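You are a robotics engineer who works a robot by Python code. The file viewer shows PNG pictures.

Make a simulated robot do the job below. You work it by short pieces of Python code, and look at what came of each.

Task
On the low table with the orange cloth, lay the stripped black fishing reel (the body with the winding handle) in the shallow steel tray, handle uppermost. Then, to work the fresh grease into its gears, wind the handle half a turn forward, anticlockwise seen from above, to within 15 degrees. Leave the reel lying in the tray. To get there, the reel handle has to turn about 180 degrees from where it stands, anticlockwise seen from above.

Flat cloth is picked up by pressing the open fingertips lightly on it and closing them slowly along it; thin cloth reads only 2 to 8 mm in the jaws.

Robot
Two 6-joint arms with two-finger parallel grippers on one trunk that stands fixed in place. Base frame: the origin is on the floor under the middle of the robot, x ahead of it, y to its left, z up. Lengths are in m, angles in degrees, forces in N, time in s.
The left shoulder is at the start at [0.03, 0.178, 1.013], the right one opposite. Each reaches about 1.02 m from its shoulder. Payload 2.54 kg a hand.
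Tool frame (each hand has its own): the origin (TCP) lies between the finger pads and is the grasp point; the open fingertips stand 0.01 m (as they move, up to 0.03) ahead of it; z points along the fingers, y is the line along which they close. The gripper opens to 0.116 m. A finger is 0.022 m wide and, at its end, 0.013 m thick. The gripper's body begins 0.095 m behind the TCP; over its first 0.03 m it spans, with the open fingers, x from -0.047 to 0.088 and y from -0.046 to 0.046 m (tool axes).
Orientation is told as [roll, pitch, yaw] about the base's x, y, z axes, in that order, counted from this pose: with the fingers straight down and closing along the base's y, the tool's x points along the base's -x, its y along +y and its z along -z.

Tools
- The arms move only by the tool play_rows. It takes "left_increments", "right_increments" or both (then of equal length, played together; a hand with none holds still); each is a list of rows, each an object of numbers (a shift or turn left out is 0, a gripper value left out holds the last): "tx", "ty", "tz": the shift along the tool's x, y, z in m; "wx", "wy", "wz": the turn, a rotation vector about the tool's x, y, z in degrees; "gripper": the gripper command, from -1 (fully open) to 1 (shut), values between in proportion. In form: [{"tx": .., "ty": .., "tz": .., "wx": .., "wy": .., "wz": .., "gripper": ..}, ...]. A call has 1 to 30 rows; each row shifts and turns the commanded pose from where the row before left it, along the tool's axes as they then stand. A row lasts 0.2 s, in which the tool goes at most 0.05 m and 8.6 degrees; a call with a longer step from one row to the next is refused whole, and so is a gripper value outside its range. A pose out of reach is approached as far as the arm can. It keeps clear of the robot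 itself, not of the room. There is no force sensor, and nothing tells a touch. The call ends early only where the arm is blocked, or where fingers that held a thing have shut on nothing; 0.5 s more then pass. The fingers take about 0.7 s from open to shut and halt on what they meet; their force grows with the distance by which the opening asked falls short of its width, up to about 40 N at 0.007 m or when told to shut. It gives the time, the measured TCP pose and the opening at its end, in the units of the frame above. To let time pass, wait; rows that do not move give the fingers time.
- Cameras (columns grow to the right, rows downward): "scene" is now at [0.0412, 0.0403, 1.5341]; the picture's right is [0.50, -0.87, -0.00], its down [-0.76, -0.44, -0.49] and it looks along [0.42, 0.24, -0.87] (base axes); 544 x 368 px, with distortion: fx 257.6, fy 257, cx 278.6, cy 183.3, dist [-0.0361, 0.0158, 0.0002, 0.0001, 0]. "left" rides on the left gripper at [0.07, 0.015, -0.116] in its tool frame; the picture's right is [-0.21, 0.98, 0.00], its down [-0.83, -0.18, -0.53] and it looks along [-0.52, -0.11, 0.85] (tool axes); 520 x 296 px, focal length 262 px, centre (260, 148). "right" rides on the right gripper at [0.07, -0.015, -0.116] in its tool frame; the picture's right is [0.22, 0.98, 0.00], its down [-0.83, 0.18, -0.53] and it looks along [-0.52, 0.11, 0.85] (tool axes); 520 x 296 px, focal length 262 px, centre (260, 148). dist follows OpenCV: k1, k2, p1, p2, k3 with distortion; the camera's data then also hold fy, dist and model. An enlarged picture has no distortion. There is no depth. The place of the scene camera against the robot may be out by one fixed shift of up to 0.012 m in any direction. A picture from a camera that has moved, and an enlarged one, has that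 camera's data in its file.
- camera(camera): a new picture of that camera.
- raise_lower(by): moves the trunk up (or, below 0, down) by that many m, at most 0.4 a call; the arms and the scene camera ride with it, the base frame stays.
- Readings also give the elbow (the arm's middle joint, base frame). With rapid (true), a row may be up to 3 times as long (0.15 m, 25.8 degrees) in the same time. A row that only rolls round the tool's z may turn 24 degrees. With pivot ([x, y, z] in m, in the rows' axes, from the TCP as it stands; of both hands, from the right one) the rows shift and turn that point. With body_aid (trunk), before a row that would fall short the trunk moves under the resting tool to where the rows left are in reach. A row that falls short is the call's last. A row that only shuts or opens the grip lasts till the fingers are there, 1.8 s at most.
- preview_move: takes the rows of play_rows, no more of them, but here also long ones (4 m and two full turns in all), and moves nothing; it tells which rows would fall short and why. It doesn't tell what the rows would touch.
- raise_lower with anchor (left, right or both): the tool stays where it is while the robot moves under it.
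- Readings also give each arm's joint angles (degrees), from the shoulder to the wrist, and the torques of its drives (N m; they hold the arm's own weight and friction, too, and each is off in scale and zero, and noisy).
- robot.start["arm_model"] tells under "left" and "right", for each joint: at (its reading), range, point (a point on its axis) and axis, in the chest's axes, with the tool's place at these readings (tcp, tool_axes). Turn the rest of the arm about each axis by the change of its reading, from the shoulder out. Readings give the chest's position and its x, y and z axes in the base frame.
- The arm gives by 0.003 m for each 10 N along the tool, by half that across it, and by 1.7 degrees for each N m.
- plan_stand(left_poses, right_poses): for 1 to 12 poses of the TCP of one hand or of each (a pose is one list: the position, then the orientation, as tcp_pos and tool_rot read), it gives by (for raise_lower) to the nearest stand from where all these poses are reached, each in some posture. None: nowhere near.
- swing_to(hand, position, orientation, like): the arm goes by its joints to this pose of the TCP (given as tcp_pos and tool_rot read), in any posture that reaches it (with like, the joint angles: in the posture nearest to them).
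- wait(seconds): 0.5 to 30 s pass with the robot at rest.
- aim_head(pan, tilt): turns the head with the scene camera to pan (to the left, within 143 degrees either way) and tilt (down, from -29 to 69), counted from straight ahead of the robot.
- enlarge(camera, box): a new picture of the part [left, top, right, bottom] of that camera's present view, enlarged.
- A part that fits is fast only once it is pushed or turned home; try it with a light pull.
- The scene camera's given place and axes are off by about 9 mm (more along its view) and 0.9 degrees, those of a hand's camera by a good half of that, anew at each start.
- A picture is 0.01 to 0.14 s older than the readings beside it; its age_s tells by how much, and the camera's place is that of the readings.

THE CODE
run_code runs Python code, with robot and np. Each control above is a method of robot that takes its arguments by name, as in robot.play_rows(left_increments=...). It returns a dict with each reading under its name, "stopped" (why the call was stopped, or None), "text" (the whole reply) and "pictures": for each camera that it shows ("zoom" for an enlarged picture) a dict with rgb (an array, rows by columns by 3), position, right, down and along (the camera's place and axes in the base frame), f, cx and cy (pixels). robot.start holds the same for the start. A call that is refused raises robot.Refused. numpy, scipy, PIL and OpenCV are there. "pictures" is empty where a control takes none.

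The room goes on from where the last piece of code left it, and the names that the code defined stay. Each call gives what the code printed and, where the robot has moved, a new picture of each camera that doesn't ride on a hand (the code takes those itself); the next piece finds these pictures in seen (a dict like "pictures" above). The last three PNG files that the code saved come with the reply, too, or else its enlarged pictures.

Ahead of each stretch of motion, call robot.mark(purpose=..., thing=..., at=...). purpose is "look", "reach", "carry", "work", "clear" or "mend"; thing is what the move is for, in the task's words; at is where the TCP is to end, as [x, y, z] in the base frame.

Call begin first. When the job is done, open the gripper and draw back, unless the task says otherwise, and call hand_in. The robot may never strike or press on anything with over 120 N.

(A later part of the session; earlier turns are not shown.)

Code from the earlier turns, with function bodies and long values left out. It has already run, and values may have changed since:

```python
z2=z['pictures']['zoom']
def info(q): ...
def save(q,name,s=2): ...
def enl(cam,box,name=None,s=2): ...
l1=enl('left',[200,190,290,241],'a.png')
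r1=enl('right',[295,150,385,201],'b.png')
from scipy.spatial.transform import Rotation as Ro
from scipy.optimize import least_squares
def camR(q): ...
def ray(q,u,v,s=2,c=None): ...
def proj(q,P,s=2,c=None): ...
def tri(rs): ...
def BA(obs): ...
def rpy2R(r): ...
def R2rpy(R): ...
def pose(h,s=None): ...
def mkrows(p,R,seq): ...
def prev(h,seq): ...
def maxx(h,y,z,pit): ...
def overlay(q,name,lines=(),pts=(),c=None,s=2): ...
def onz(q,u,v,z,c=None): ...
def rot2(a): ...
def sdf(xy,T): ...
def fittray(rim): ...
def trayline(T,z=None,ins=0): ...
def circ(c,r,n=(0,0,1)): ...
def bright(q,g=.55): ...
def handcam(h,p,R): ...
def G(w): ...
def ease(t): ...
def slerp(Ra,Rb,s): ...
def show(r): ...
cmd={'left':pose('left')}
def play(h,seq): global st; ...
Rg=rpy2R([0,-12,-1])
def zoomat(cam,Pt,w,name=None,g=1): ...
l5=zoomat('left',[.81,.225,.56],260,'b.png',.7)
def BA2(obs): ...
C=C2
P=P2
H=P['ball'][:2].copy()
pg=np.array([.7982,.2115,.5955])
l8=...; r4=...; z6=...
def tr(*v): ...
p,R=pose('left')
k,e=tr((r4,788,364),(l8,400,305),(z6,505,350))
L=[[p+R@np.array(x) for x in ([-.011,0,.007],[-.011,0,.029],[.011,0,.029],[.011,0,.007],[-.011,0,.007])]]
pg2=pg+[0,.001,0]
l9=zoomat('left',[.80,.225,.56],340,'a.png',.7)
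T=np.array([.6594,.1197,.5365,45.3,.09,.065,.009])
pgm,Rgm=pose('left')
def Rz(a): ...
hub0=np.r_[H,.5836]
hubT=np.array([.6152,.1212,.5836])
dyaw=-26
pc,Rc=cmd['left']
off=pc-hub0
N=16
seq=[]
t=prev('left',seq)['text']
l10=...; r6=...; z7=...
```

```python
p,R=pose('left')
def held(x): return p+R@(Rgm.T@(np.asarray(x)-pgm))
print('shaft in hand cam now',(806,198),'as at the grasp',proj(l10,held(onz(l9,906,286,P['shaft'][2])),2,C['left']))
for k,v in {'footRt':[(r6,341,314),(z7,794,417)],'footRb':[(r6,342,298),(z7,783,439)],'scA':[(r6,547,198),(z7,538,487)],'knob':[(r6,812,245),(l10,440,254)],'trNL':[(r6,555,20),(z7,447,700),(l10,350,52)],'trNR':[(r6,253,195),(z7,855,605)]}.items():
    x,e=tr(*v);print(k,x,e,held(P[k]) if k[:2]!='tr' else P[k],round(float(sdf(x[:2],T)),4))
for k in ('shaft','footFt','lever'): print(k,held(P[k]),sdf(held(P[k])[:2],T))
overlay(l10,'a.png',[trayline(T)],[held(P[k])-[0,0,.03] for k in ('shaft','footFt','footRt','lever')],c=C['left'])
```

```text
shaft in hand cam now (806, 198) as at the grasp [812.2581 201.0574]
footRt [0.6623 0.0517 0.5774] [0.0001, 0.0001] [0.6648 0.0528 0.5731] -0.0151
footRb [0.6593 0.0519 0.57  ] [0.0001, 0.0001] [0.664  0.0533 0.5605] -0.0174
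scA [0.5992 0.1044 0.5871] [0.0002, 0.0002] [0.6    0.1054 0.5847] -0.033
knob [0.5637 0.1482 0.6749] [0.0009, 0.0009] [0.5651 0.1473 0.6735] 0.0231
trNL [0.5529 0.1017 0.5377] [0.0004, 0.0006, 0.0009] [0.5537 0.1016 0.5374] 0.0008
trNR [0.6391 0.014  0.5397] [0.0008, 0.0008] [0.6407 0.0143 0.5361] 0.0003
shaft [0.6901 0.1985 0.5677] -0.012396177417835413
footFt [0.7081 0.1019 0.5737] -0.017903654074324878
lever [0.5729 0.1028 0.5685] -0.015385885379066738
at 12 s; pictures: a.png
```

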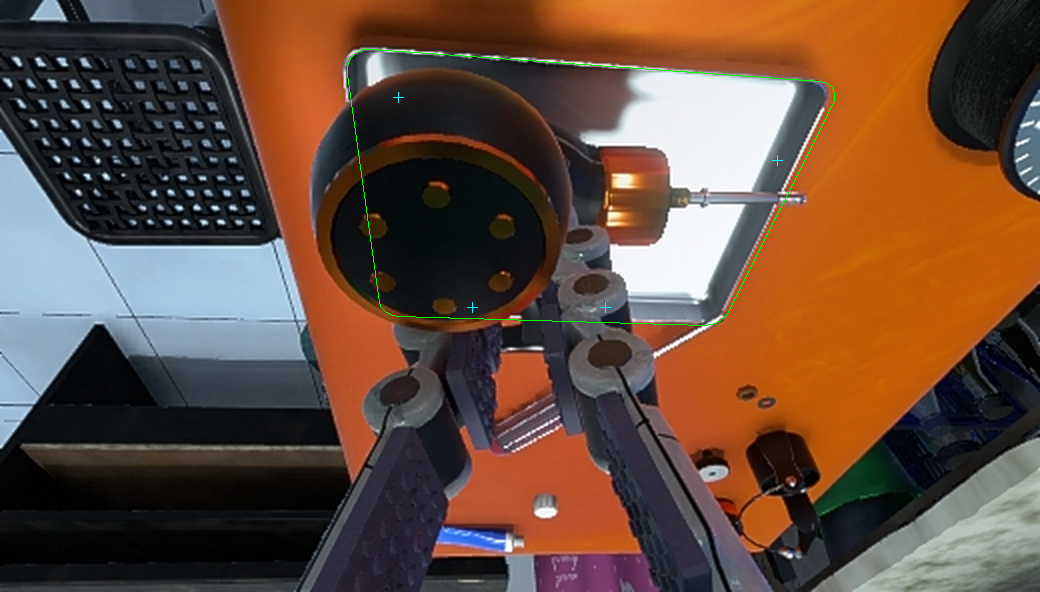

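```python
pc,Rc=cmd['left'];pd=pc+[-.0008,-.0012,-.0292];N=5
seq=[(pc+(pd-pc)*ease(i/N),Rc) for i in range(1,N+1)]
play('left',seq)
r7=zoomat('right',[.65,.12,.56],190,'a.png',.8)
l11=robot.camera(camera='left')['pictures']['left'];l11['cam']='left';save(l11,'b.png')
print('knob centre',tr((l1,281,375),(r1,655,300),(z2,496,362),(l5,402,165)))
```

```text
time: 13.4
left_tcp_pos: [0.6117, 0.1234, 0.5986]
left_tool_rot: [0.1, -11.8, -27.4]
left_gripper_width: 0.0123
left_joint angles: [-3.5, 59.9, 0.0, 156.6, 4.8, 79.0, -24.4]
left_joint torques: [0.19, -24.26, 0.04, -3.82, 0.06, -0.34, 0.18]
left_elbow: [0.3373, 0.1599, 1.1409]
right_tcp_pos: [0.5056, -0.0453, 0.922]
right_tool_rot: [0.0, 0.2, 0.1]
right_gripper_width: 0.1161
right_joint angles: [-15.7, 15.6, 0.0, 114.5, -0.1, 89.9, 15.6]
right_joint torques: [0.68, -14.55, 0.29, -12.24, -0.1, 0.14, 0.01]
right_elbow: [0.1215, -0.1522, 1.3054]
left joints allow a turn about the tool's z of: [140.0, -190.0]
trunk travel left (down, up): [-0.011, 0.529]
chest position: [0.0023, -0.0007, 0.9623]
chest axes: [[1.0, 0.0, -0.0026], [0.0, 1.0, -0.0002], [0.0026, 0.0002, 1.0]]
head pan, tilt: [30.0, 60.7]
knob centre (array([0.7466, 0.2129, 0.63  ]), [0.0017, 0.0014, 0.0014, 0.0018])
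at 14 s; pictures: scene, a.png, b.png
```

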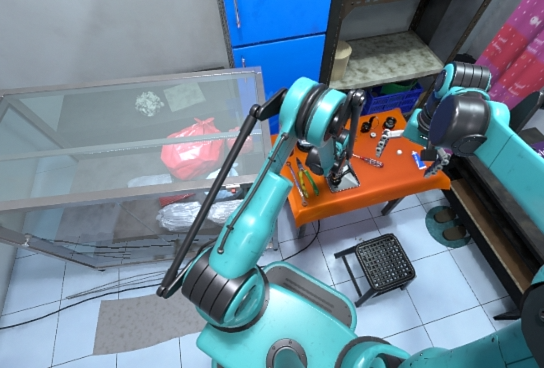

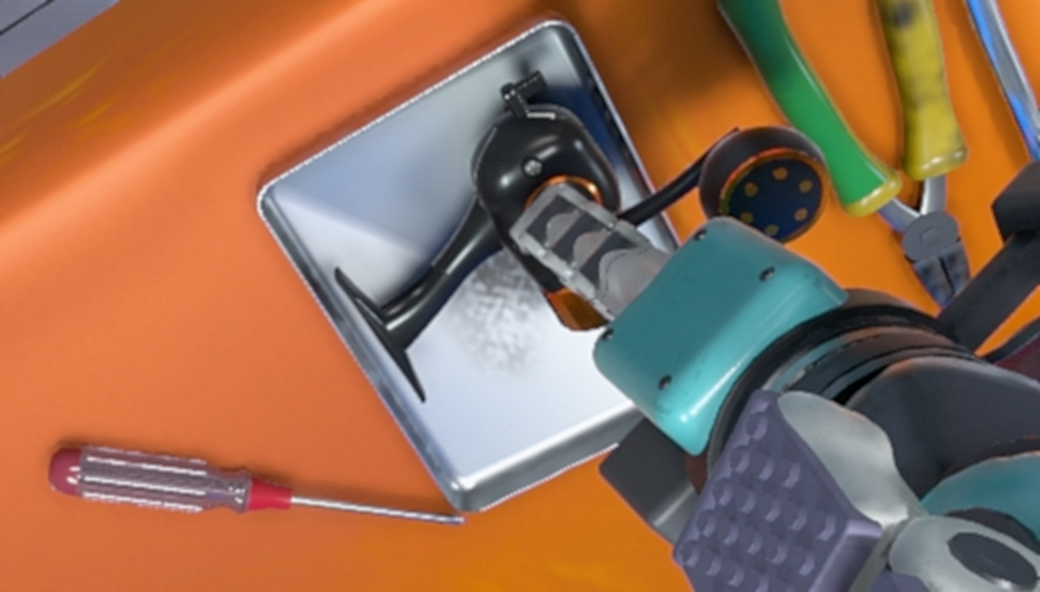

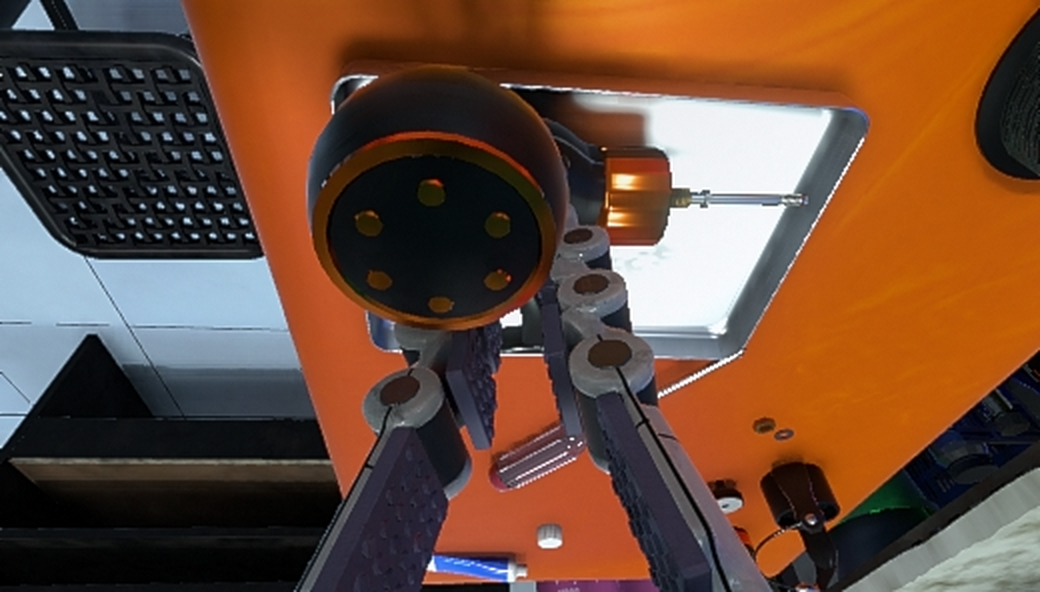

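```python
pc,Rc=cmd['left']
robot.mark(purpose='clear',thing='stripped black fishing reel',at=(pc+[0,0,.003]).tolist())
play('left',[(pc+[0,0,.0012],Rc,G(.02)),(pc+[0,0,.0012],Rc,G(.06))])
r8=zoomat('right',[.63,.12,.57],150,'a.png',.8)
l12=robot.camera(camera='left')['pictures']['left'];l12['cam']='left';save(l12,'b.png')
z8=zoomat('scene',[.63,.11,.55],56,'c.png',.8)
```

```text
time: 14.6
left_tcp_pos: [0.6121, 0.1225, 0.5984]
left_tool_rot: [0.3, -12.0, -27.5]
left_gripper_width: 0.0599
left_joint angles: [-3.5, 59.9, 0.0, 156.9, 4.6, 78.7, -24.4]
left_joint torques: [-0.73, -26.94, 0.73, -3.71, 0.1, -0.37, 0.18]
left_elbow: [0.3345, 0.1595, 1.1406]
right_tcp_pos: [0.5059, -0.0453, 0.9219]
right_tool_rot: [0.0, 0.2, 0.1]
right_gripper_width: 0.1161
right_joint angles: [-15.7, 15.5, 0.0, 114.5, -0.1, 89.9, 15.6]
right_joint torques: [0.19, -15.07, 0.83, -12.26, -0.12, 0.13, 0.08]
right_elbow: [0.1215, -0.1522, 1.3054]
left joints allow a turn about the tool's z of: [140.0, -190.0]
trunk travel left (down, up): [-0.011, 0.529]
chest position: [0.0028, -0.0006, 0.9622]
chest axes: [[1.0, 0.0, -0.0031], [0.0, 1.0, -0.0002], [0.0031, 0.0002, 1.0]]
head pan, tilt: [30.0, 60.7]
at 15 s; pictures: scene, a.png, b.png, c.png
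```

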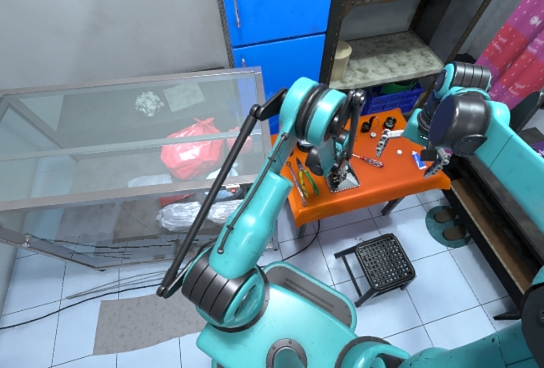

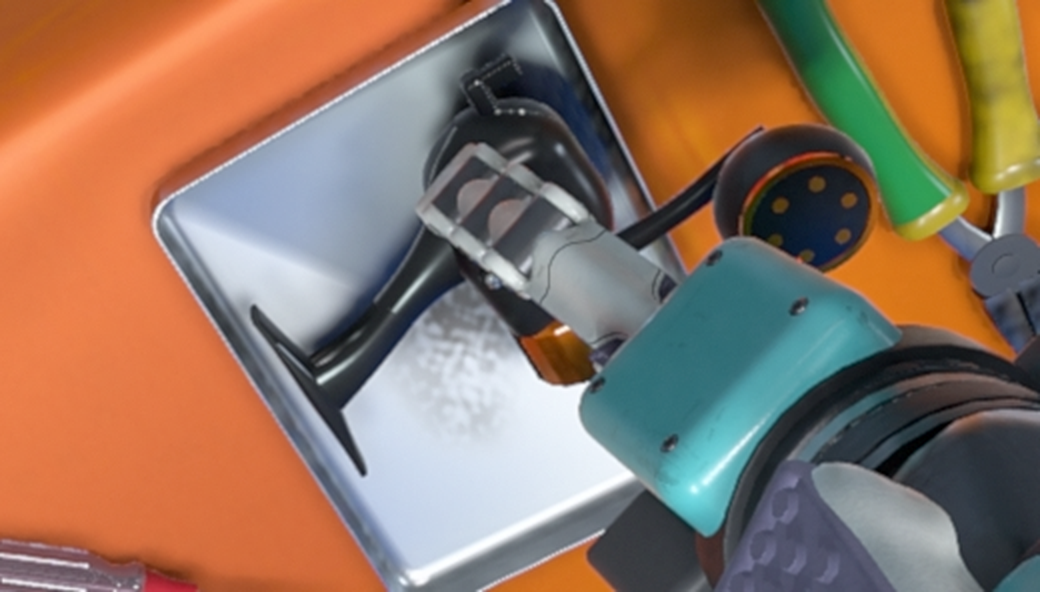

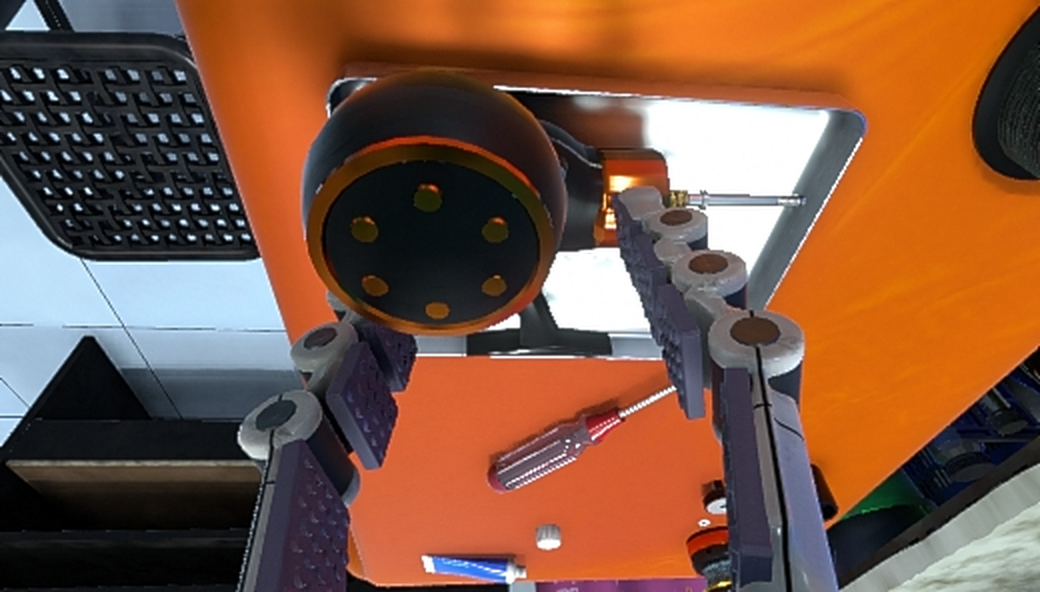

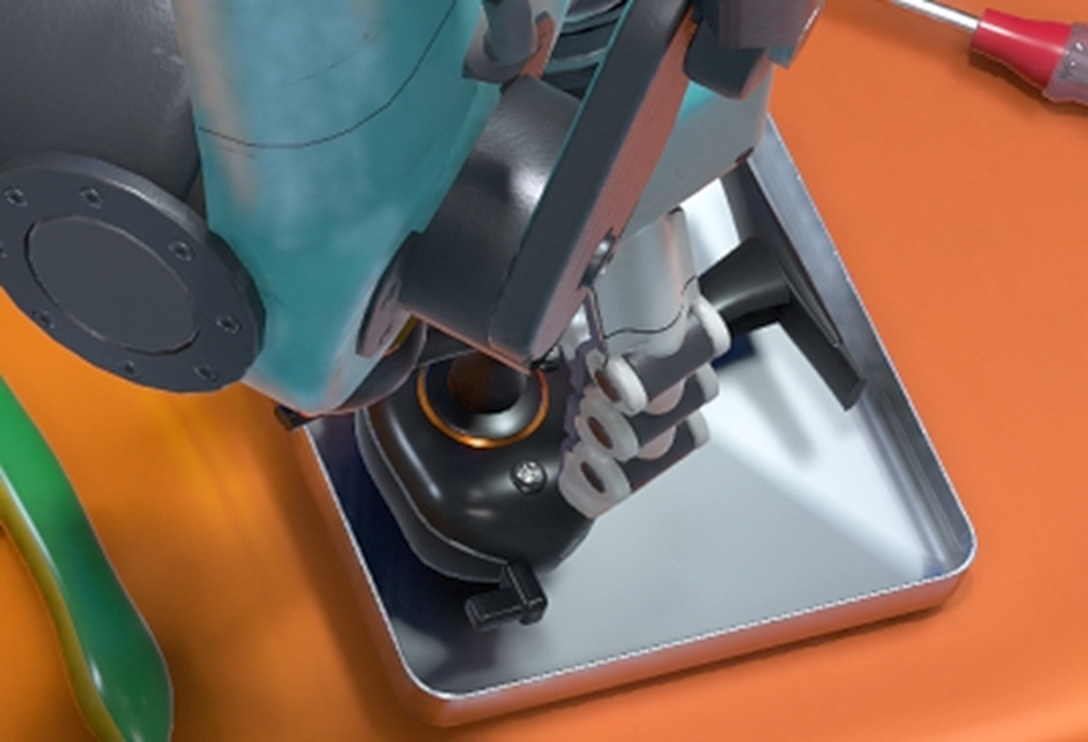

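```python
ang=lambda v:float(np.degrees(np.arctan2(v[1],v[0])))
K,e=tr((r8,812,221),(l12,432,258));print('knob',K,e)
dzr=K[2]-P['knob'][2];print(dzr)
dzr=.003
sh=onz(l12,805,201,P['shaft'][2]+dzr);co=onz(l12,703,200,P['collar'][2]+dzr)
fF=onz(l12,611,354,P['footFt'][2]+dzr);fR=onz(l12,467,353,P['footRt'][2]+dzr)
def fit2(A,B):
    A=np.array(A)[:,:2];B=np.array(B)[:,:2];a=A-A.mean(0);b=B-B.mean(0)
    th=np.degrees(np.arctan2((a[:,0]*b[:,1]-a[:,1]*b[:,0]).sum(),(a*b).sum()))
    return th,B.mean(0)+rot2(th)@(H-A.mean(0)),np.abs(a@rot2(th).T-b).max()
print('left',fit2([P[k] for k in('shaft','collar','footFt','footRt')],[sh,co,fF,fR]))
print('right',fit2([P[k] for k in('footFt','footRt','scC')],[onz(r8,363,477,P['footFt'][2]+dzr),onz(r8,251,320,P['footRt'][2]+dzr),onz(r8,492,281,P['scC'][2]+dzr)]))
print('scene ring',onz(z8,484,389,.5533+dzr))
a0=ang(P['knob'][:2]-H);print('crank at start',a0,np.linalg.norm(P['knob'][:2]-H))
th,Hn,_=fit2([P[k] for k in('shaft','collar','footFt','footRt')],[sh,co,fF,fR])
a1=ang(K[:2]-Hn);rad=np.linalg.norm(K[:2]-Hn);print('crank now',a1,rad,'turned against body',a1-a0-th)
p,R=pose('left');zk=K[2]-.012+.016;yk=-45
def toknob(p,R,N=7):
    d0=np.linalg.norm(p[:2]-K[:2]);y0=ang(p[:2]-K[:2]);seq=[]
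    for i in range(1,N+1):
        s=ease(i/N);sz=ease(min(1,1.25*i/N))
        seq.append((np.r_[K[:2]+d0*(1-s)*rot2(y0+(yk-y0)*s)[:,0],p[2]+(zk-p[2])*sz],slerp(R,rpy2R([0,0,yk]),s)))
    return seq
seq=toknob(p,R)+[(np.r_[Hn+rad*rot2(a1+a)[:,0],zk],rpy2R([0,0,yk+a])) for a in range(10,201,10)]
print(prev('left',seq)['text'])
```

```text
knob [0.5635 0.1475 0.6487] [0.0006, 0.0006]
0.006663462469554626
left (np.float64(-26.411764647513976), array([0.6159, 0.1211]), np.float64(0.0006677941523244718))
right (np.float64(-26.68837555753528), array([0.617 , 0.1228]), np.float64(0.0008877142577863248))
scene ring [0.6164 0.1201 0.5563]
crank at start 178.88933977131035 0.056077202690234855
crank now 153.26805689106052 0.05867393277848891 turned against body 0.7904817672641542
every row is in reach
at 15 s; pictures: scene
```

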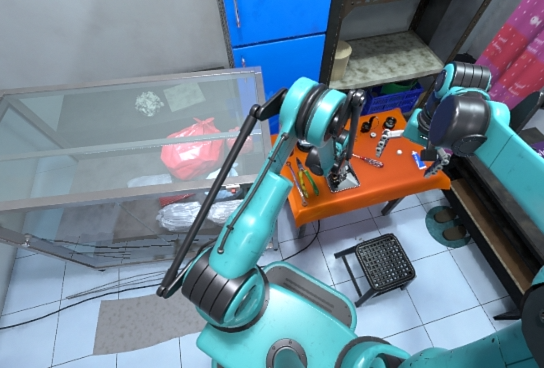

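```python
dots12=[(427,198),(496,231),(494,287),(436,311),(374,286),(364,230)]
dots8=[(395,203),(509,260),(505,353),(405,397),(302,354),(286,257)]
def dotc(q,d,z):
    X=np.array([onz(q,u,v,z) for u,v in d]);c=X.mean(0);return c,np.linalg.norm(X-c,axis=1).mean(),ang(X[0]-X[3])
print(dotc(l8,dots8,.642));
for z in (.644,.646,.648): print(dotc(l12,dots12,z))
K=dotc(l12,dots12,.6458)[0];Hn=np.array([.6161,.1210]);zk=K[2]-.012+.016
cmd['left']=pose('left');p,R=cmd['left']
robot.mark(purpose='reach',thing='reel handle',at=[K[0],K[1],zk])
play('left',toknob(p,R))
r9=zoomat('right',[.62,.12,.58],170,'a.png',.8)
l13=zoomat('left',[.62,.13,.57],380,'b.png',.8)
z9=zoomat('scene',[.63,.11,.55],60,'c.png',.8)
```

```text
(array([0.7469, 0.2127, 0.642 ]), np.float64(0.00908316664807383), 163.22152610968456)
(array([0.5656, 0.1442, 0.644 ]), np.float64(0.009647528756246882), 137.05369436152478)
(array([0.5645, 0.1456, 0.646 ]), np.float64(0.009292352794077464), 137.05369436152478)
(array([0.5635, 0.1469, 0.648 ]), np.float64(0.008937176831908032), 137.05369436152472)
time: 16.4
left_tcp_pos: [0.565, 0.146, 0.6487]
left_tool_rot: [-0.2, -0.2, -44.7]
left_gripper_width: 0.0599
left_joint angles: [-3.4, 51.4, 0.0, 151.5, 0.2, 89.8, -41.3]
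left_joint torques: [0.22, -24.63, 0.29, -4.64, -0.09, 0.05, 0.13]
left_elbow: [0.3058, 0.1616, 1.1811]
right_tcp_pos: [0.506, -0.0452, 0.9218]
right_tool_rot: [0.0, 0.2, 0.0]
right_gripper_width: 0.1161
right_joint angles: [-15.7, 15.5, 0.0, 114.5, -0.1, 89.9, 15.6]
right_joint torques: [0.52, -15.5, 0.48, -12.38, -0.11, 0.1, 0.04]
right_elbow: [0.1215, -0.1522, 1.3054]
left joints allow a turn about the tool's z of: [130.0, -210.0]
trunk travel left (down, up): [-0.011, 0.529]
chest position: [0.0028, -0.0005, 0.9622]
chest axes: [[1.0, 0.0, -0.0031], [0.0, 1.0, -0.0003], [0.0031, 0.0003, 1.0]]
head pan, tilt: [30.0, 60.7]
at 16 s; pictures: scene, a.png, b.png, c.png
```

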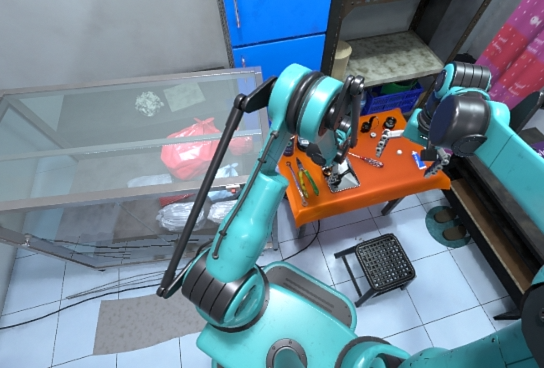

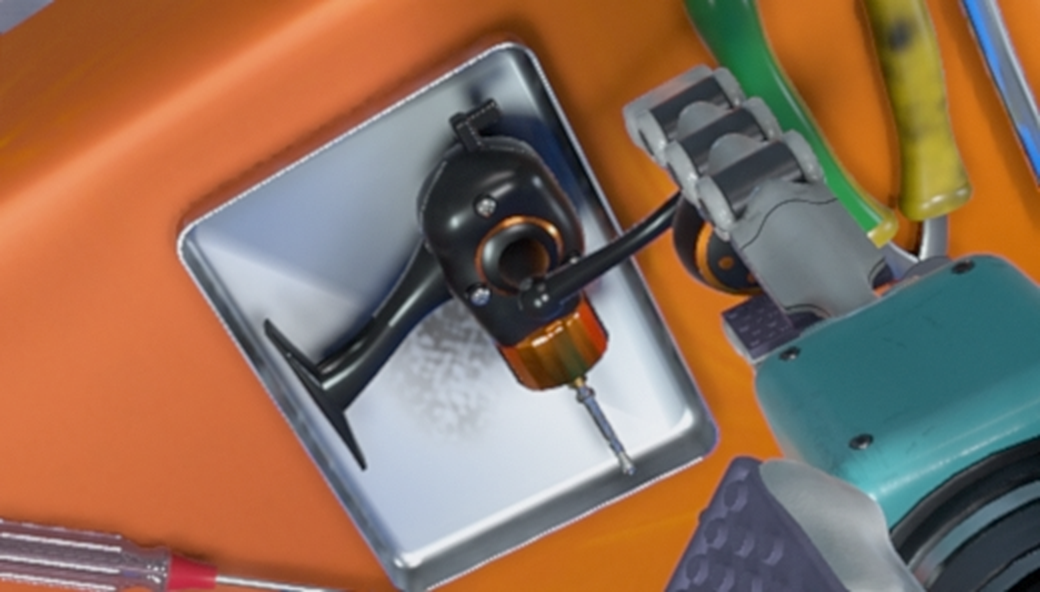

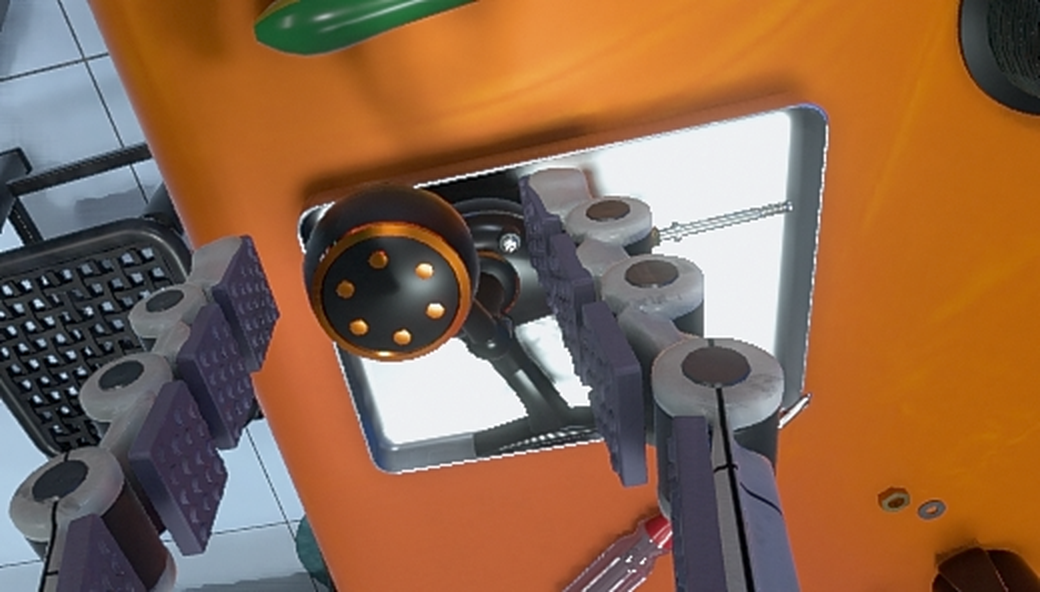

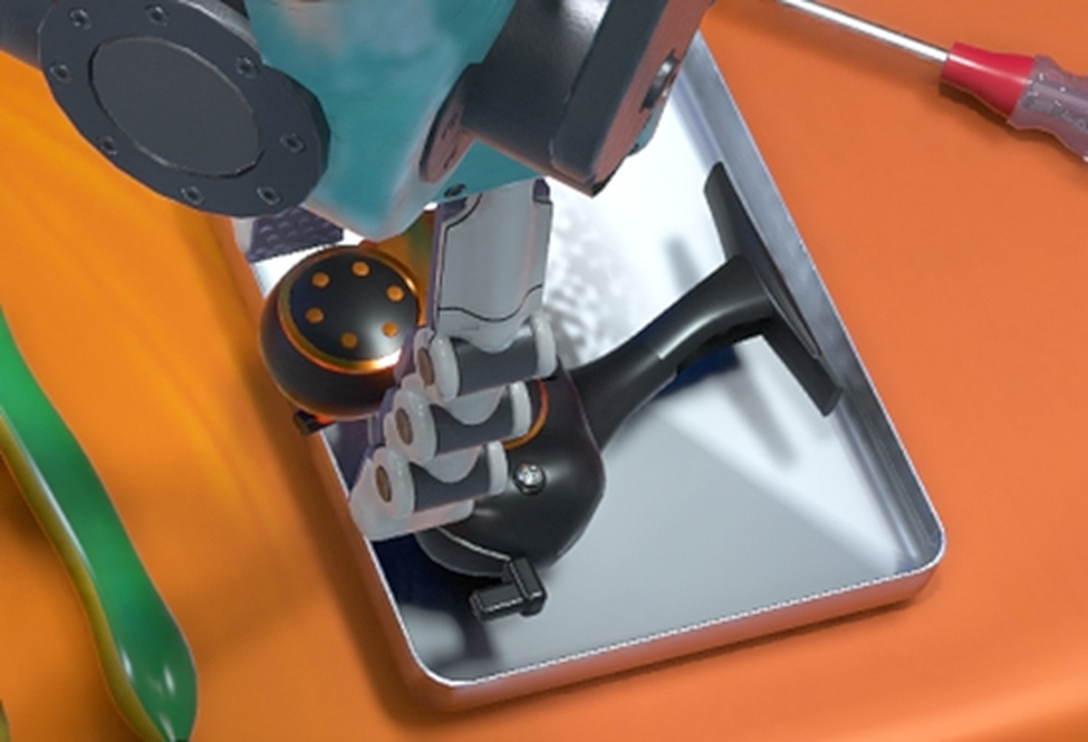

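```python
p,R=pose('left')
dots13=[(379,260),(425,271),(435,311),(402,338),(359,327),(346,290)]
for z in (.645,.647): print(dotc(l13,dots13,z))
k,e=tr((l13,391,300),(l12,432,258),(r8,812,221),(z9,355,305));print('knob',k,e,R.T@(k-p))
print('ball',tr((l13,489,337),(r9,538,295)))
print('ring',tr((r9,519,256),(z8,484,389)))
print('shaft',tr((l13,793,206),(r9,630,473)))
print('scB',onz(l13,510,242,P['scB'][2]+.004),'scA',tr((r9,486,206),(z9,529,477)))
print('footRt',tr((l13,474,459),(r9,265,335),(z9,841,390)))
print(fit2([P[k] for k in('footFt','footRt','scC','scA','shaft')],[onz(r9,u,v,P[k][2]+.004) for k,u,v in (('footFt',364,470),('footRt',265,335),('scC',480,296),('scA',486,206),('shaft',630,473))]))
```

```text
(array([0.5627, 0.1447, 0.645 ]), np.float64(0.009151831445000645), 136.67216242884655)
(array([0.5621, 0.1457, 0.647 ]), np.float64(0.009000960523095482), 136.67216242884658)
knob [0.563  0.1466 0.6489] [0.0015, 0.0009, 0.0012, 0.0015] [ 0.0018 -0.0009 -0.0002]
ball (array([0.6133, 0.1206, 0.5879]), [0.0011, 0.0011])
ring (array([0.6125, 0.1198, 0.5629]), [0.0003, 0.0003])
shaft (array([0.6903, 0.197 , 0.5425]), [0.0017, 0.0017])
scB [0.6109 0.1392 0.5566] scA (array([0.5986, 0.1034, 0.5621]), [0.0006, 0.0006])
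footRt (array([0.6627, 0.0508, 0.5499]), [0.0013, 0.0012, 0.0001])
(np.float64(-26.42338559485286), array([0.6162, 0.1227]), np.float64(0.0008419710444239822))
at 16 s; pictures: none, as the robot has not moved
```

```python
K=np.array([.5632,.1459]);Hn=np.array([.6140,.1203]);rad=np.linalg.norm(K-Hn);a1=ang(K-Hn);print(rad,a1)
cmd['left']=pose('left');zk=.6487
def arc(a,dz=-.0007): return np.r_[Hn+rad*rot2(a1+a)[:,0],zk+dz],rpy2R([0,0,yk+a])
robot.mark(purpose='reach',thing='reel handle',at=arc(0,0)[0].tolist())
r=play('left',[(*arc(0,0),G(.045)),(*arc(0,0),G(.032))])
if r['left_gripper_width']>.033:
    robot.mark(purpose='work',thing='reel handle',at=arc(180)[0].tolist())
    N=6
    play('left',[arc(30*ease(i/N)) for i in range(1,N+1)])
r10=zoomat('right',[.62,.12,.58],170,'a.png',.8)
l14=zoomat('left',[.61,.12,.57],400,'b.png',.8)
z10=zoomat('scene',[.63,.11,.55],60,'c.png',.8)
```

```text
0.05688585061331153 153.25477400955378
time: 17.5
left_tcp_pos: [0.5624, 0.1457, 0.6497]
left_tool_rot: [-0.3, 0.1, -45.3]
left_gripper_width: 0.0356
left_joint angles: [-3.5, 51.3, 0.0, 151.6, 0.1, 90.1, -41.8]
left_joint torques: [0.39, -24.78, 0.03, -4.24, 0.17, -0.15, 0.16]
left_elbow: [0.3082, 0.1628, 1.1854]
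right_tcp_pos: [0.5059, -0.0453, 0.9219]
right_tool_rot: [0.0, 0.2, 0.1]
right_gripper_width: 0.1161
right_joint angles: [-15.7, 15.5, 0.0, 114.5, -0.1, 89.9, 15.6]
right_joint torques: [0.75, -15.32, 0.19, -12.41, -0.02, 0.18, 0.06]
right_elbow: [0.1215, -0.1522, 1.3054]
left joints allow a turn about the tool's z of: [130.0, -210.0]
trunk travel left (down, up): [-0.011, 0.529]
chest position: [0.0027, -0.0006, 0.9622]
chest axes: [[1.0, 0.0, -0.003], [0.0, 1.0, -0.0002], [0.003, 0.0002, 1.0]]
head pan, tilt: [30.0, 60.7]
time: 19.2
left_tcp_pos: [0.556, 0.1169, 0.649]
left_tool_rot: [0.1, 0.2, -15.1]
left_gripper_width: 0.0356
left_joint angles: [-6.7, 51.2, 0.0, 152.3, -0.1, 90.0, -8.3]
left_joint torques: [0.97, -23.79, 0.04, -4.16, 0.02, -0.2, 0.15]
left_elbow: [0.304, 0.1476, 1.186]
right_tcp_pos: [0.5058, -0.0454, 0.9219]
right_tool_rot: [0.0, 0.2, 0.1]
right_gripper_width: 0.1161
right_joint angles: [-15.7, 15.6, 0.0, 114.5, -0.1, 89.9, 15.6]
right_joint torques: [0.48, -15.29, 0.43, -12.11, -0.03, 0.11, 0.04]
right_elbow: [0.1215, -0.1522, 1.3054]
left joints allow a turn about the tool's z of: [160.0, -180.0]
trunk travel left (down, up): [-0.011, 0.529]
chest position: [0.0024, -0.0007, 0.9622]
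chest axes: [[1.0, 0.0, -0.0027], [0.0, 1.0, -0.0001], [0.0027, 0.0001, 1.0]]
head pan, tilt: [30.0, 60.7]
at 19 s; pictures: scene, a.png, b.png, c.png
```

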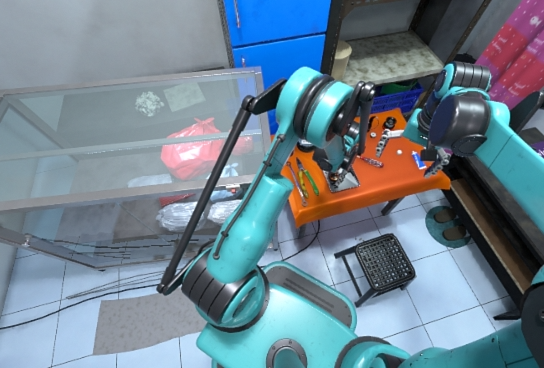

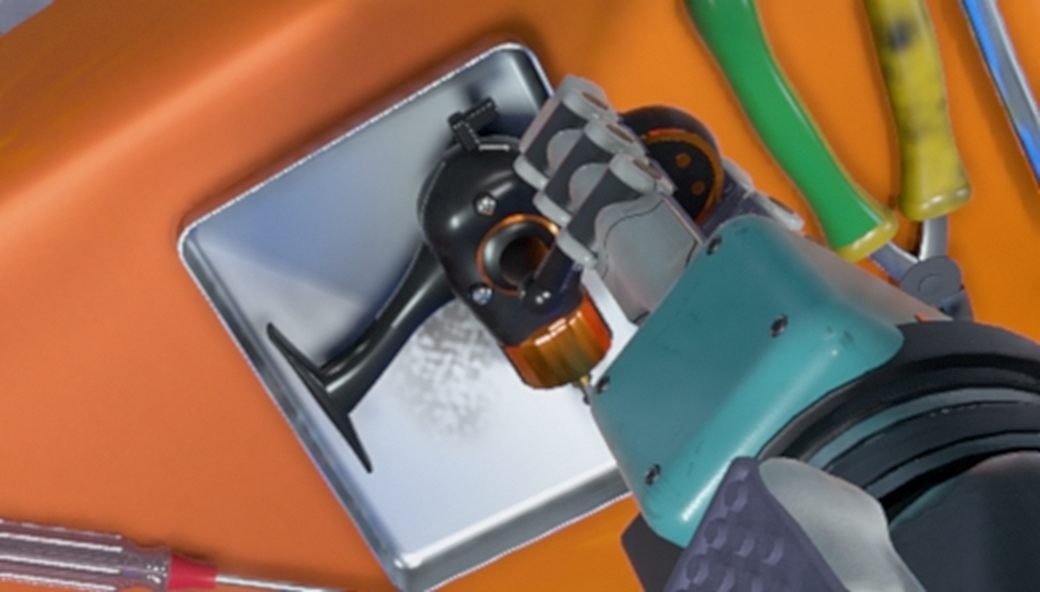

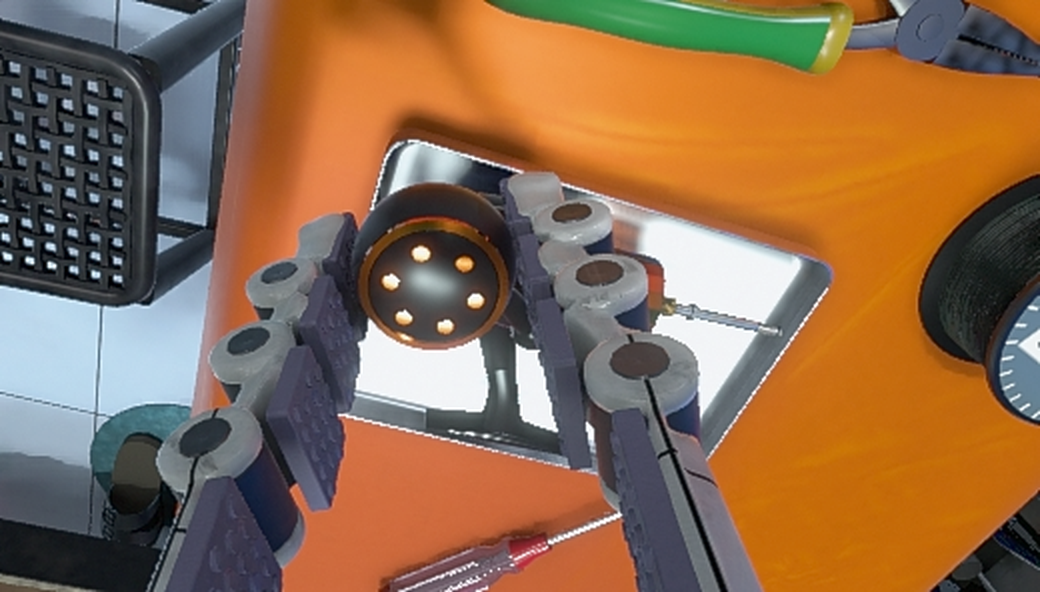

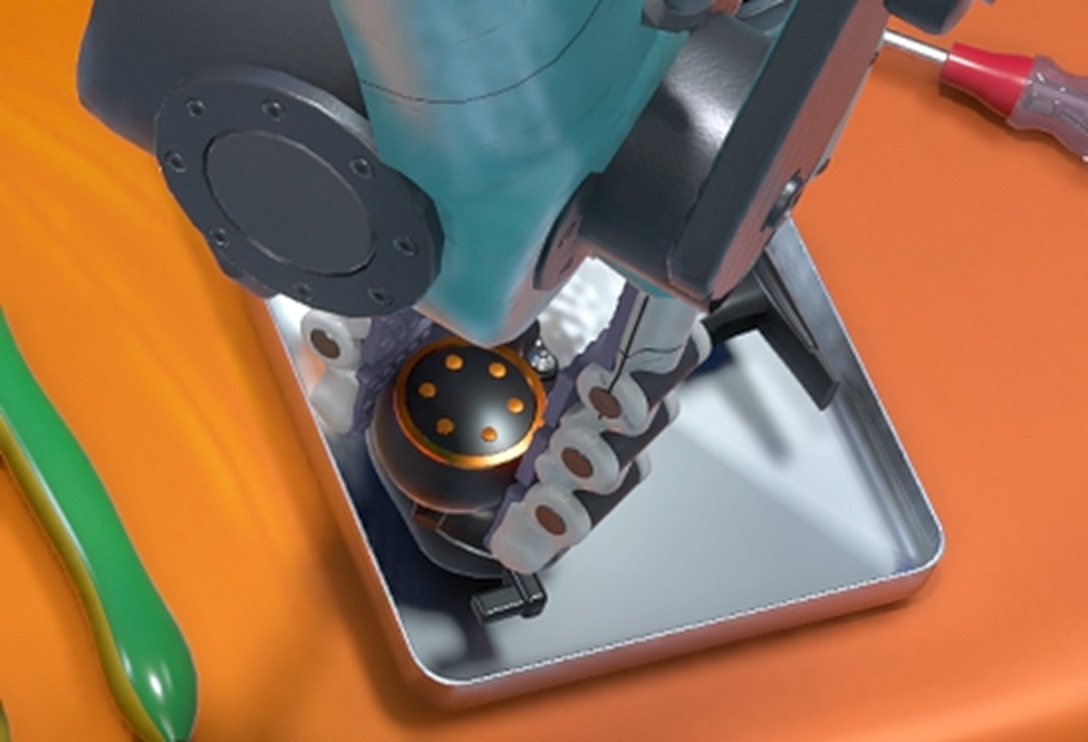

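```python
v=np.array([.3,.6,.85]+[1]*18+[.8,.5,.2]);aa=30+np.cumsum(v)/v.sum()*152
seq=[arc(a,-.0007-.0004*min(1,(a-30)/40)) for a in aa]
t=prev('left',seq)['text'];print(t,np.diff(aa).max())
if 'every row' in t:
    play('left',seq)
    r11=zoomat('right',[.63,.11,.58],170,'a.png',.8)
    l15=zoomat('left',[.62,.12,.57],440,'b.png',.8)
    z11=zoomat('scene',[.63,.11,.55],60,'c.png',.8)
```

```text
every row is in reach 7.1529411764706055
time: 24.3
left_tcp_pos: [0.6641, 0.0954, 0.6491]
left_tool_rot: [0.0, -0.1, 137.2]
left_gripper_width: 0.0356
left_joint angles: [-7.5, 61.5, 0.0, 136.2, -0.1, 89.8, 144.6]
left_joint torques: [1.55, -30.11, 0.12, -5.13, -0.46, 0.23, 0.18]
left_elbow: [0.3357, 0.1354, 1.1336]
right_tcp_pos: [0.5058, -0.0455, 0.9219]
right_tool_rot: [0.1, 0.2, 0.1]
right_gripper_width: 0.1161
right_joint angles: [-15.7, 15.5, 0.0, 114.5, -0.1, 89.9, 15.6]
right_joint torques: [0.24, -15.31, 0.64, -12.53, -0.09, 0.16, 0.02]
right_elbow: [0.1215, -0.1522, 1.3054]
left joints allow a turn about the tool's z of: [310.0, -20.0]
trunk travel left (down, up): [-0.011, 0.529]
chest position: [0.0028, -0.0008, 0.9622]
chest axes: [[1.0, 0.0, -0.0031], [0.0, 1.0, 0.0], [0.0031, 0.0, 1.0]]
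head pan, tilt: [30.0, 60.7]
at 24 s; pictures: scene, a.png, b.png, c.png
```

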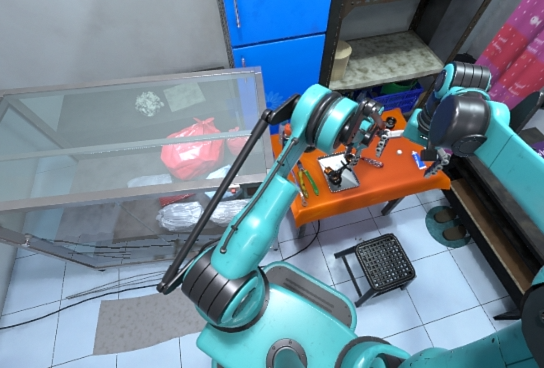

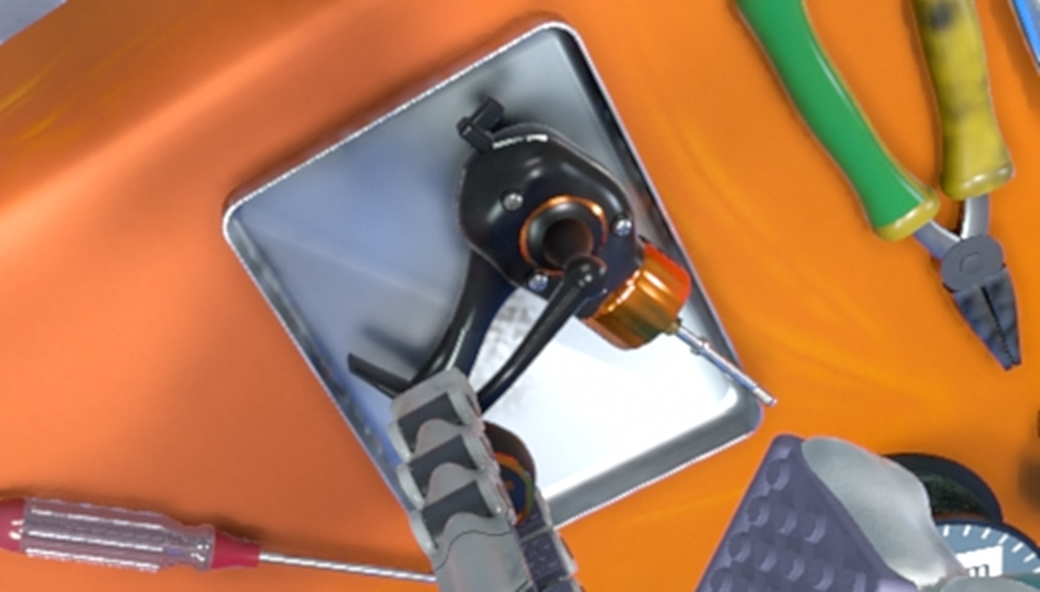

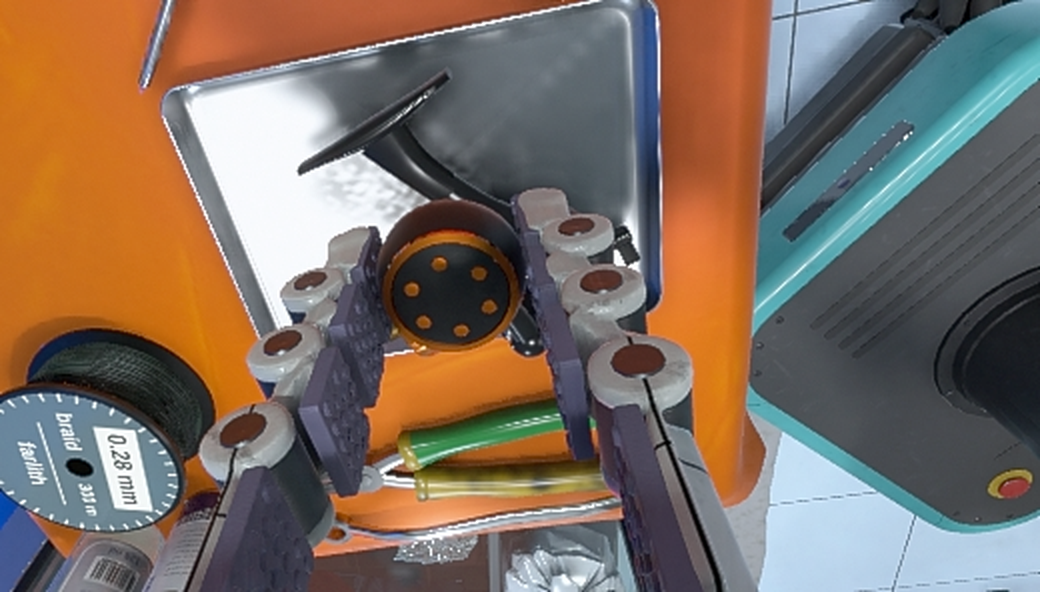

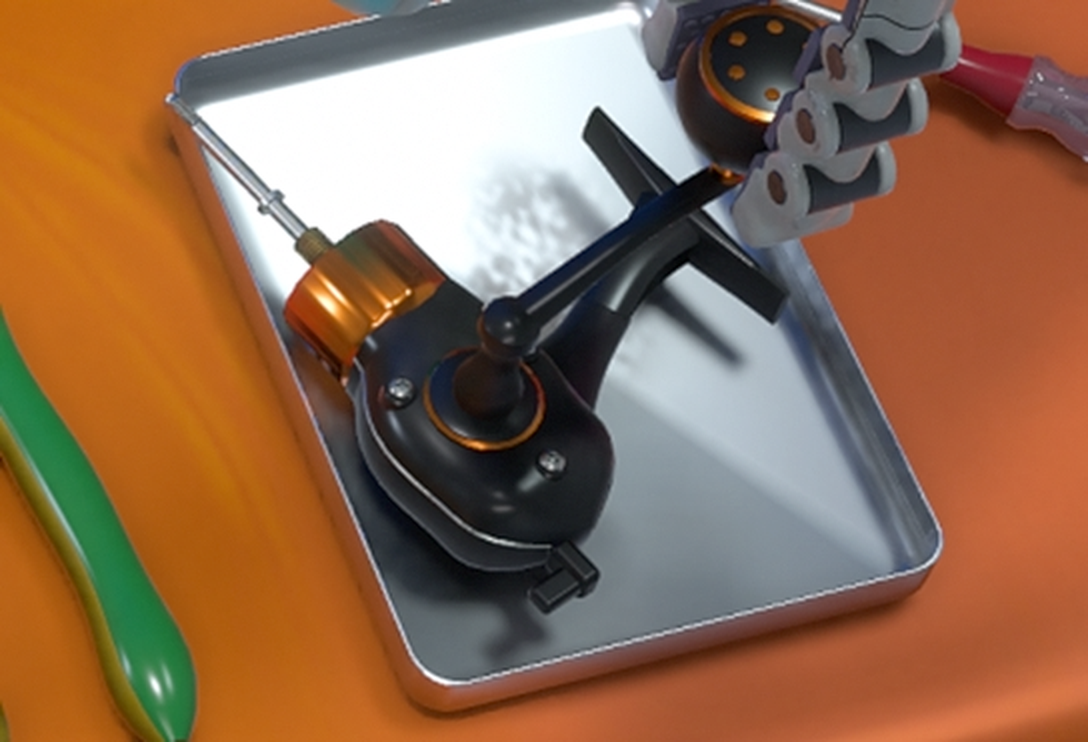

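```python
def rigid(ob,x0):
    h0=np.r_[H,.5365]
    def res(x):
        M=Ro.from_euler('zxy',[x[5],x[3],x[4]],degrees=True).as_matrix()
        return np.concatenate([proj(q,x[:3]+M@(P[k]-h0),2,C[q['cam']])-[u,v] for k,q,u,v in ob])
    s=least_squares(res,x0,x_scale=[.01]*3+[5]*3);return s.x,np.std(s.fun)
obR=[('footRb',r11,349,353),('footRt',r11,351,372),('scA',r11,512,201),('scB',r11,622,227),('scC',r11,538,284),('shaft',r11,773,403),('collar',r11,697,346),('ball',r11,585,273)]
obZ=[('footFt',z11,597,106),('footFb',z11,583,135),('footRt',z11,787,293),('footRb',z11,775,323),('scA',z11,551,463),('scB',z11,399,391),('shaft',z11,170,97),('collar',z11,271,203),('ball',z11,509,326)]
obL=[('footFt',l15,297,171),('footRt',l15,447,68),('ball',l15,527,340)]
for nm,ob in (('right',obR),('scene',obZ),('left',obL)):
    print(nm,fit2([P[k] for k,*_ in ob],[onz(q,u,v,P[k][2]+.004) for k,q,u,v in ob]))
    if len(ob)>4: print(rigid(ob,[.615,.12,.54,0,0,-5]))
print(rigid(obR+obZ+obL,[.615,.12,.54,0,0,-5]))
obR9=[(k,r9,u,v) for k,u,v in (('footFt',364,470),('footRt',265,335),('footRb',266,319),('scC',480,296),('scA',486,206),('shaft',630,473),('ball',538,295))]
obZ9=[('footFt',z9,720,160),('footRt',z9,841,390),('footRb',z9,827,416),('scA',z9,529,477)]
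obL9=[('shaft',l13,793,206),('scB',l13,510,242),('ball',l13,489,337),('footRt',l13,474,459)]
print('before',rigid(obR9+obZ9+obL9,[.615,.12,.54,0,0,-25]),rigid(obR9,[.615,.12,.54,0,0,-25]))
dots15=[(439,264),(479,274),(488,307),(460,331),(423,323),(412,290)]
Kn=dotc(l15,dots15,.646);b=onz(l15,527,340,.5876);print(Kn,b,ang(Kn[0]-b),np.linalg.norm((Kn[0]-b)[:2]))
print('knob in hand',[R_.T@(k_-p_) for k_,(p_,R_) in ((Kn[0],pose('left')),)])
r12=zoomat('right',[.655,.21,.54],88,'a.png',.8)
z12=zoomat('scene',[.655,.20,.54],47,'b.png',.8)
```

```text
right (np.float64(-8.098246102857027), array([0.6159, 0.1248]), np.float64(0.005689921569187573))
(array([ 0.6131,  0.122 ,  0.547 ,  3.8075, -0.7936, -7.3139]), np.float64(1.7279414542858542))
scene (np.float64(-8.26656691567635), array([0.6158, 0.123 ]), np.float64(0.004286496295540648))
(array([ 0.5974,  0.1201,  0.5681,  2.3814,  1.2652, -7.4934]), np.float64(3.8406980699218973))
left (np.float64(-8.09893181007858), array([0.6154, 0.1245]), np.float64(0.0005973149704245114))
(array([ 0.6143,  0.1229,  0.5433,  2.651 ,  0.194 , -7.5236]), np.float64(4.572824382336163))
before (array([  0.6139,   0.1205,   0.5426,  -0.3478,  -1.0782, -26.0255]), np.float64(2.7972245613870252)) (array([  0.6164,   0.1226,   0.5394,   0.7105,  -1.441 , -26.2713]), np.float64(1.1105867744979263))
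(array([0.6657, 0.0972, 0.646 ]), np.float64(0.008961177680759965), -40.64938925191851) [0.6152 0.125  0.5876] -28.84601679635741 0.05767586770509196
knob in hand [array([-0.    , -0.0024,  0.0031])]
at 24 s; pictures: a.png, b.png
```

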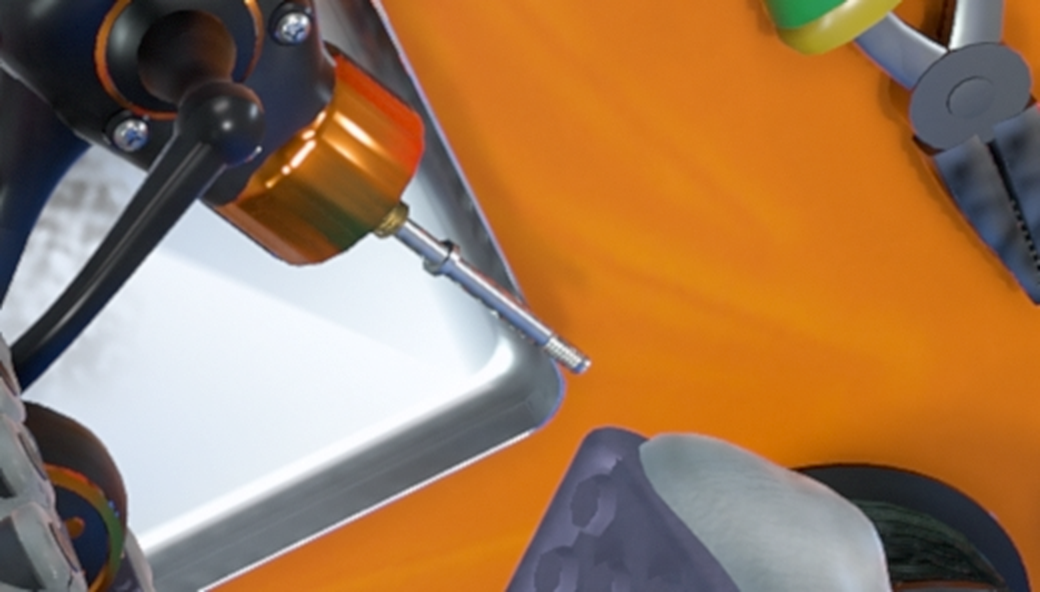

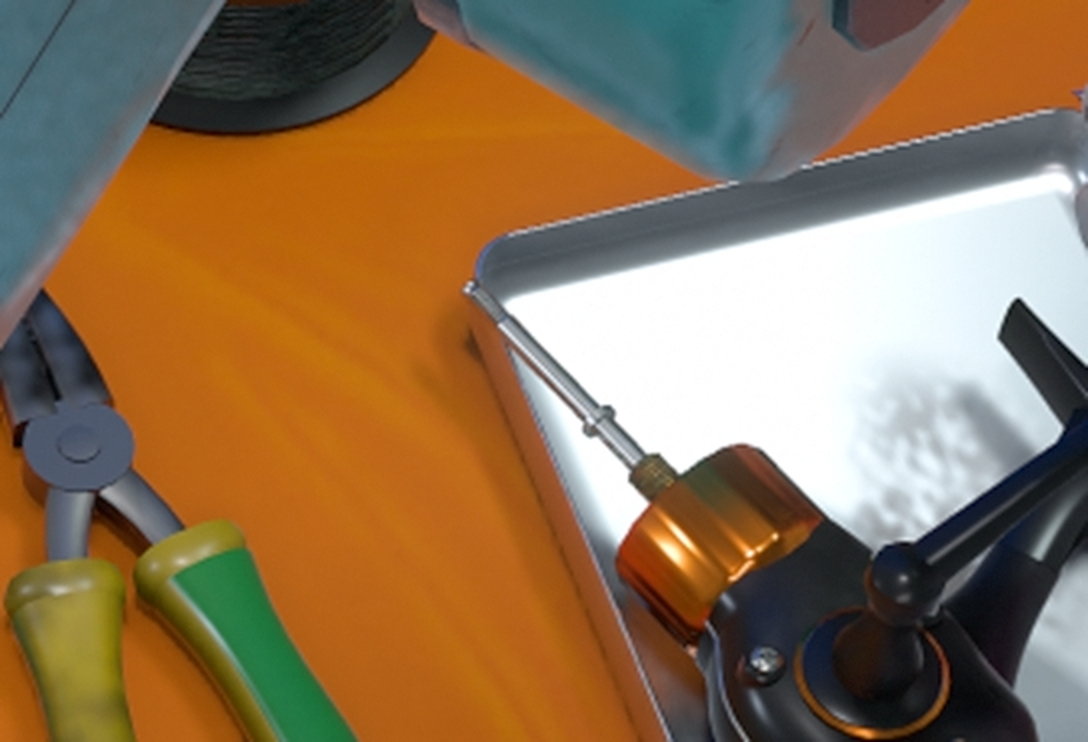

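```python
pc,Rc=cmd['left'];hb=np.array([.6145,.1230,0]);shift=np.array([.001,-.002,0])
N=8;seq=[(pc,Rc,1.0)]
for i in range(1,N+1):
    t=i/N;s=ease(np.clip((t-.12)/.76,0,1));M=Rz(-17*s)
    zz=.008*min(1,t/.25,(1-t)/.25)+.001*t
    seq.append((hb+shift*s+M@(pc-hb)+[0,0,zz],M@Rc))
robot.mark(purpose='mend',thing='stripped black fishing reel',at=seq[-1][0].tolist())
play('left',seq)
r13=zoomat('right',[.63,.11,.58],170,'a.png',.8)
l16=zoomat('left',[.62,.12,.57],440,'b.png',.8)
z13=zoomat('scene',[.63,.11,.55],60,'c.png',.8)
```

```text
time: 26.8
left_tcp_pos: [0.6537, 0.0809, 0.6519]
left_tool_rot: [0.2, -0.1, 119.8]
left_gripper_width: 0.0356
left_joint angles: [-8.9, 60.5, 0.0, 136.8, 0.1, 90.1, 128.7]
left_joint torques: [-1.59, -28.53, -0.07, -5.0, 0.08, 0.05, 0.18]
left_elbow: [0.3319, 0.1316, 1.1377]
right_tcp_pos: [0.5056, -0.045, 0.9218]
right_tool_rot: [0.0, 0.2, 0.1]
right_gripper_width: 0.1161
right_joint angles: [-15.7, 15.5, 0.0, 114.5, -0.1, 89.9, 15.6]
right_joint torques: [0.87, -14.63, 0.3, -12.25, -0.13, 0.14, 0.05]
right_elbow: [0.1233, -0.1536, 1.3083]
left joints allow a turn about the tool's z of: [300.0, -40.0]
trunk travel left (down, up): [-0.011, 0.529]
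chest position: [0.0026, -0.0007, 0.9623]
chest axes: [[1.0, 0.0, -0.0029], [0.0, 1.0, -0.0001], [0.0029, 0.0001, 1.0]]
head pan, tilt: [30.0, 60.7]
at 27 s; pictures: scene, a.png, b.png, c.png
```

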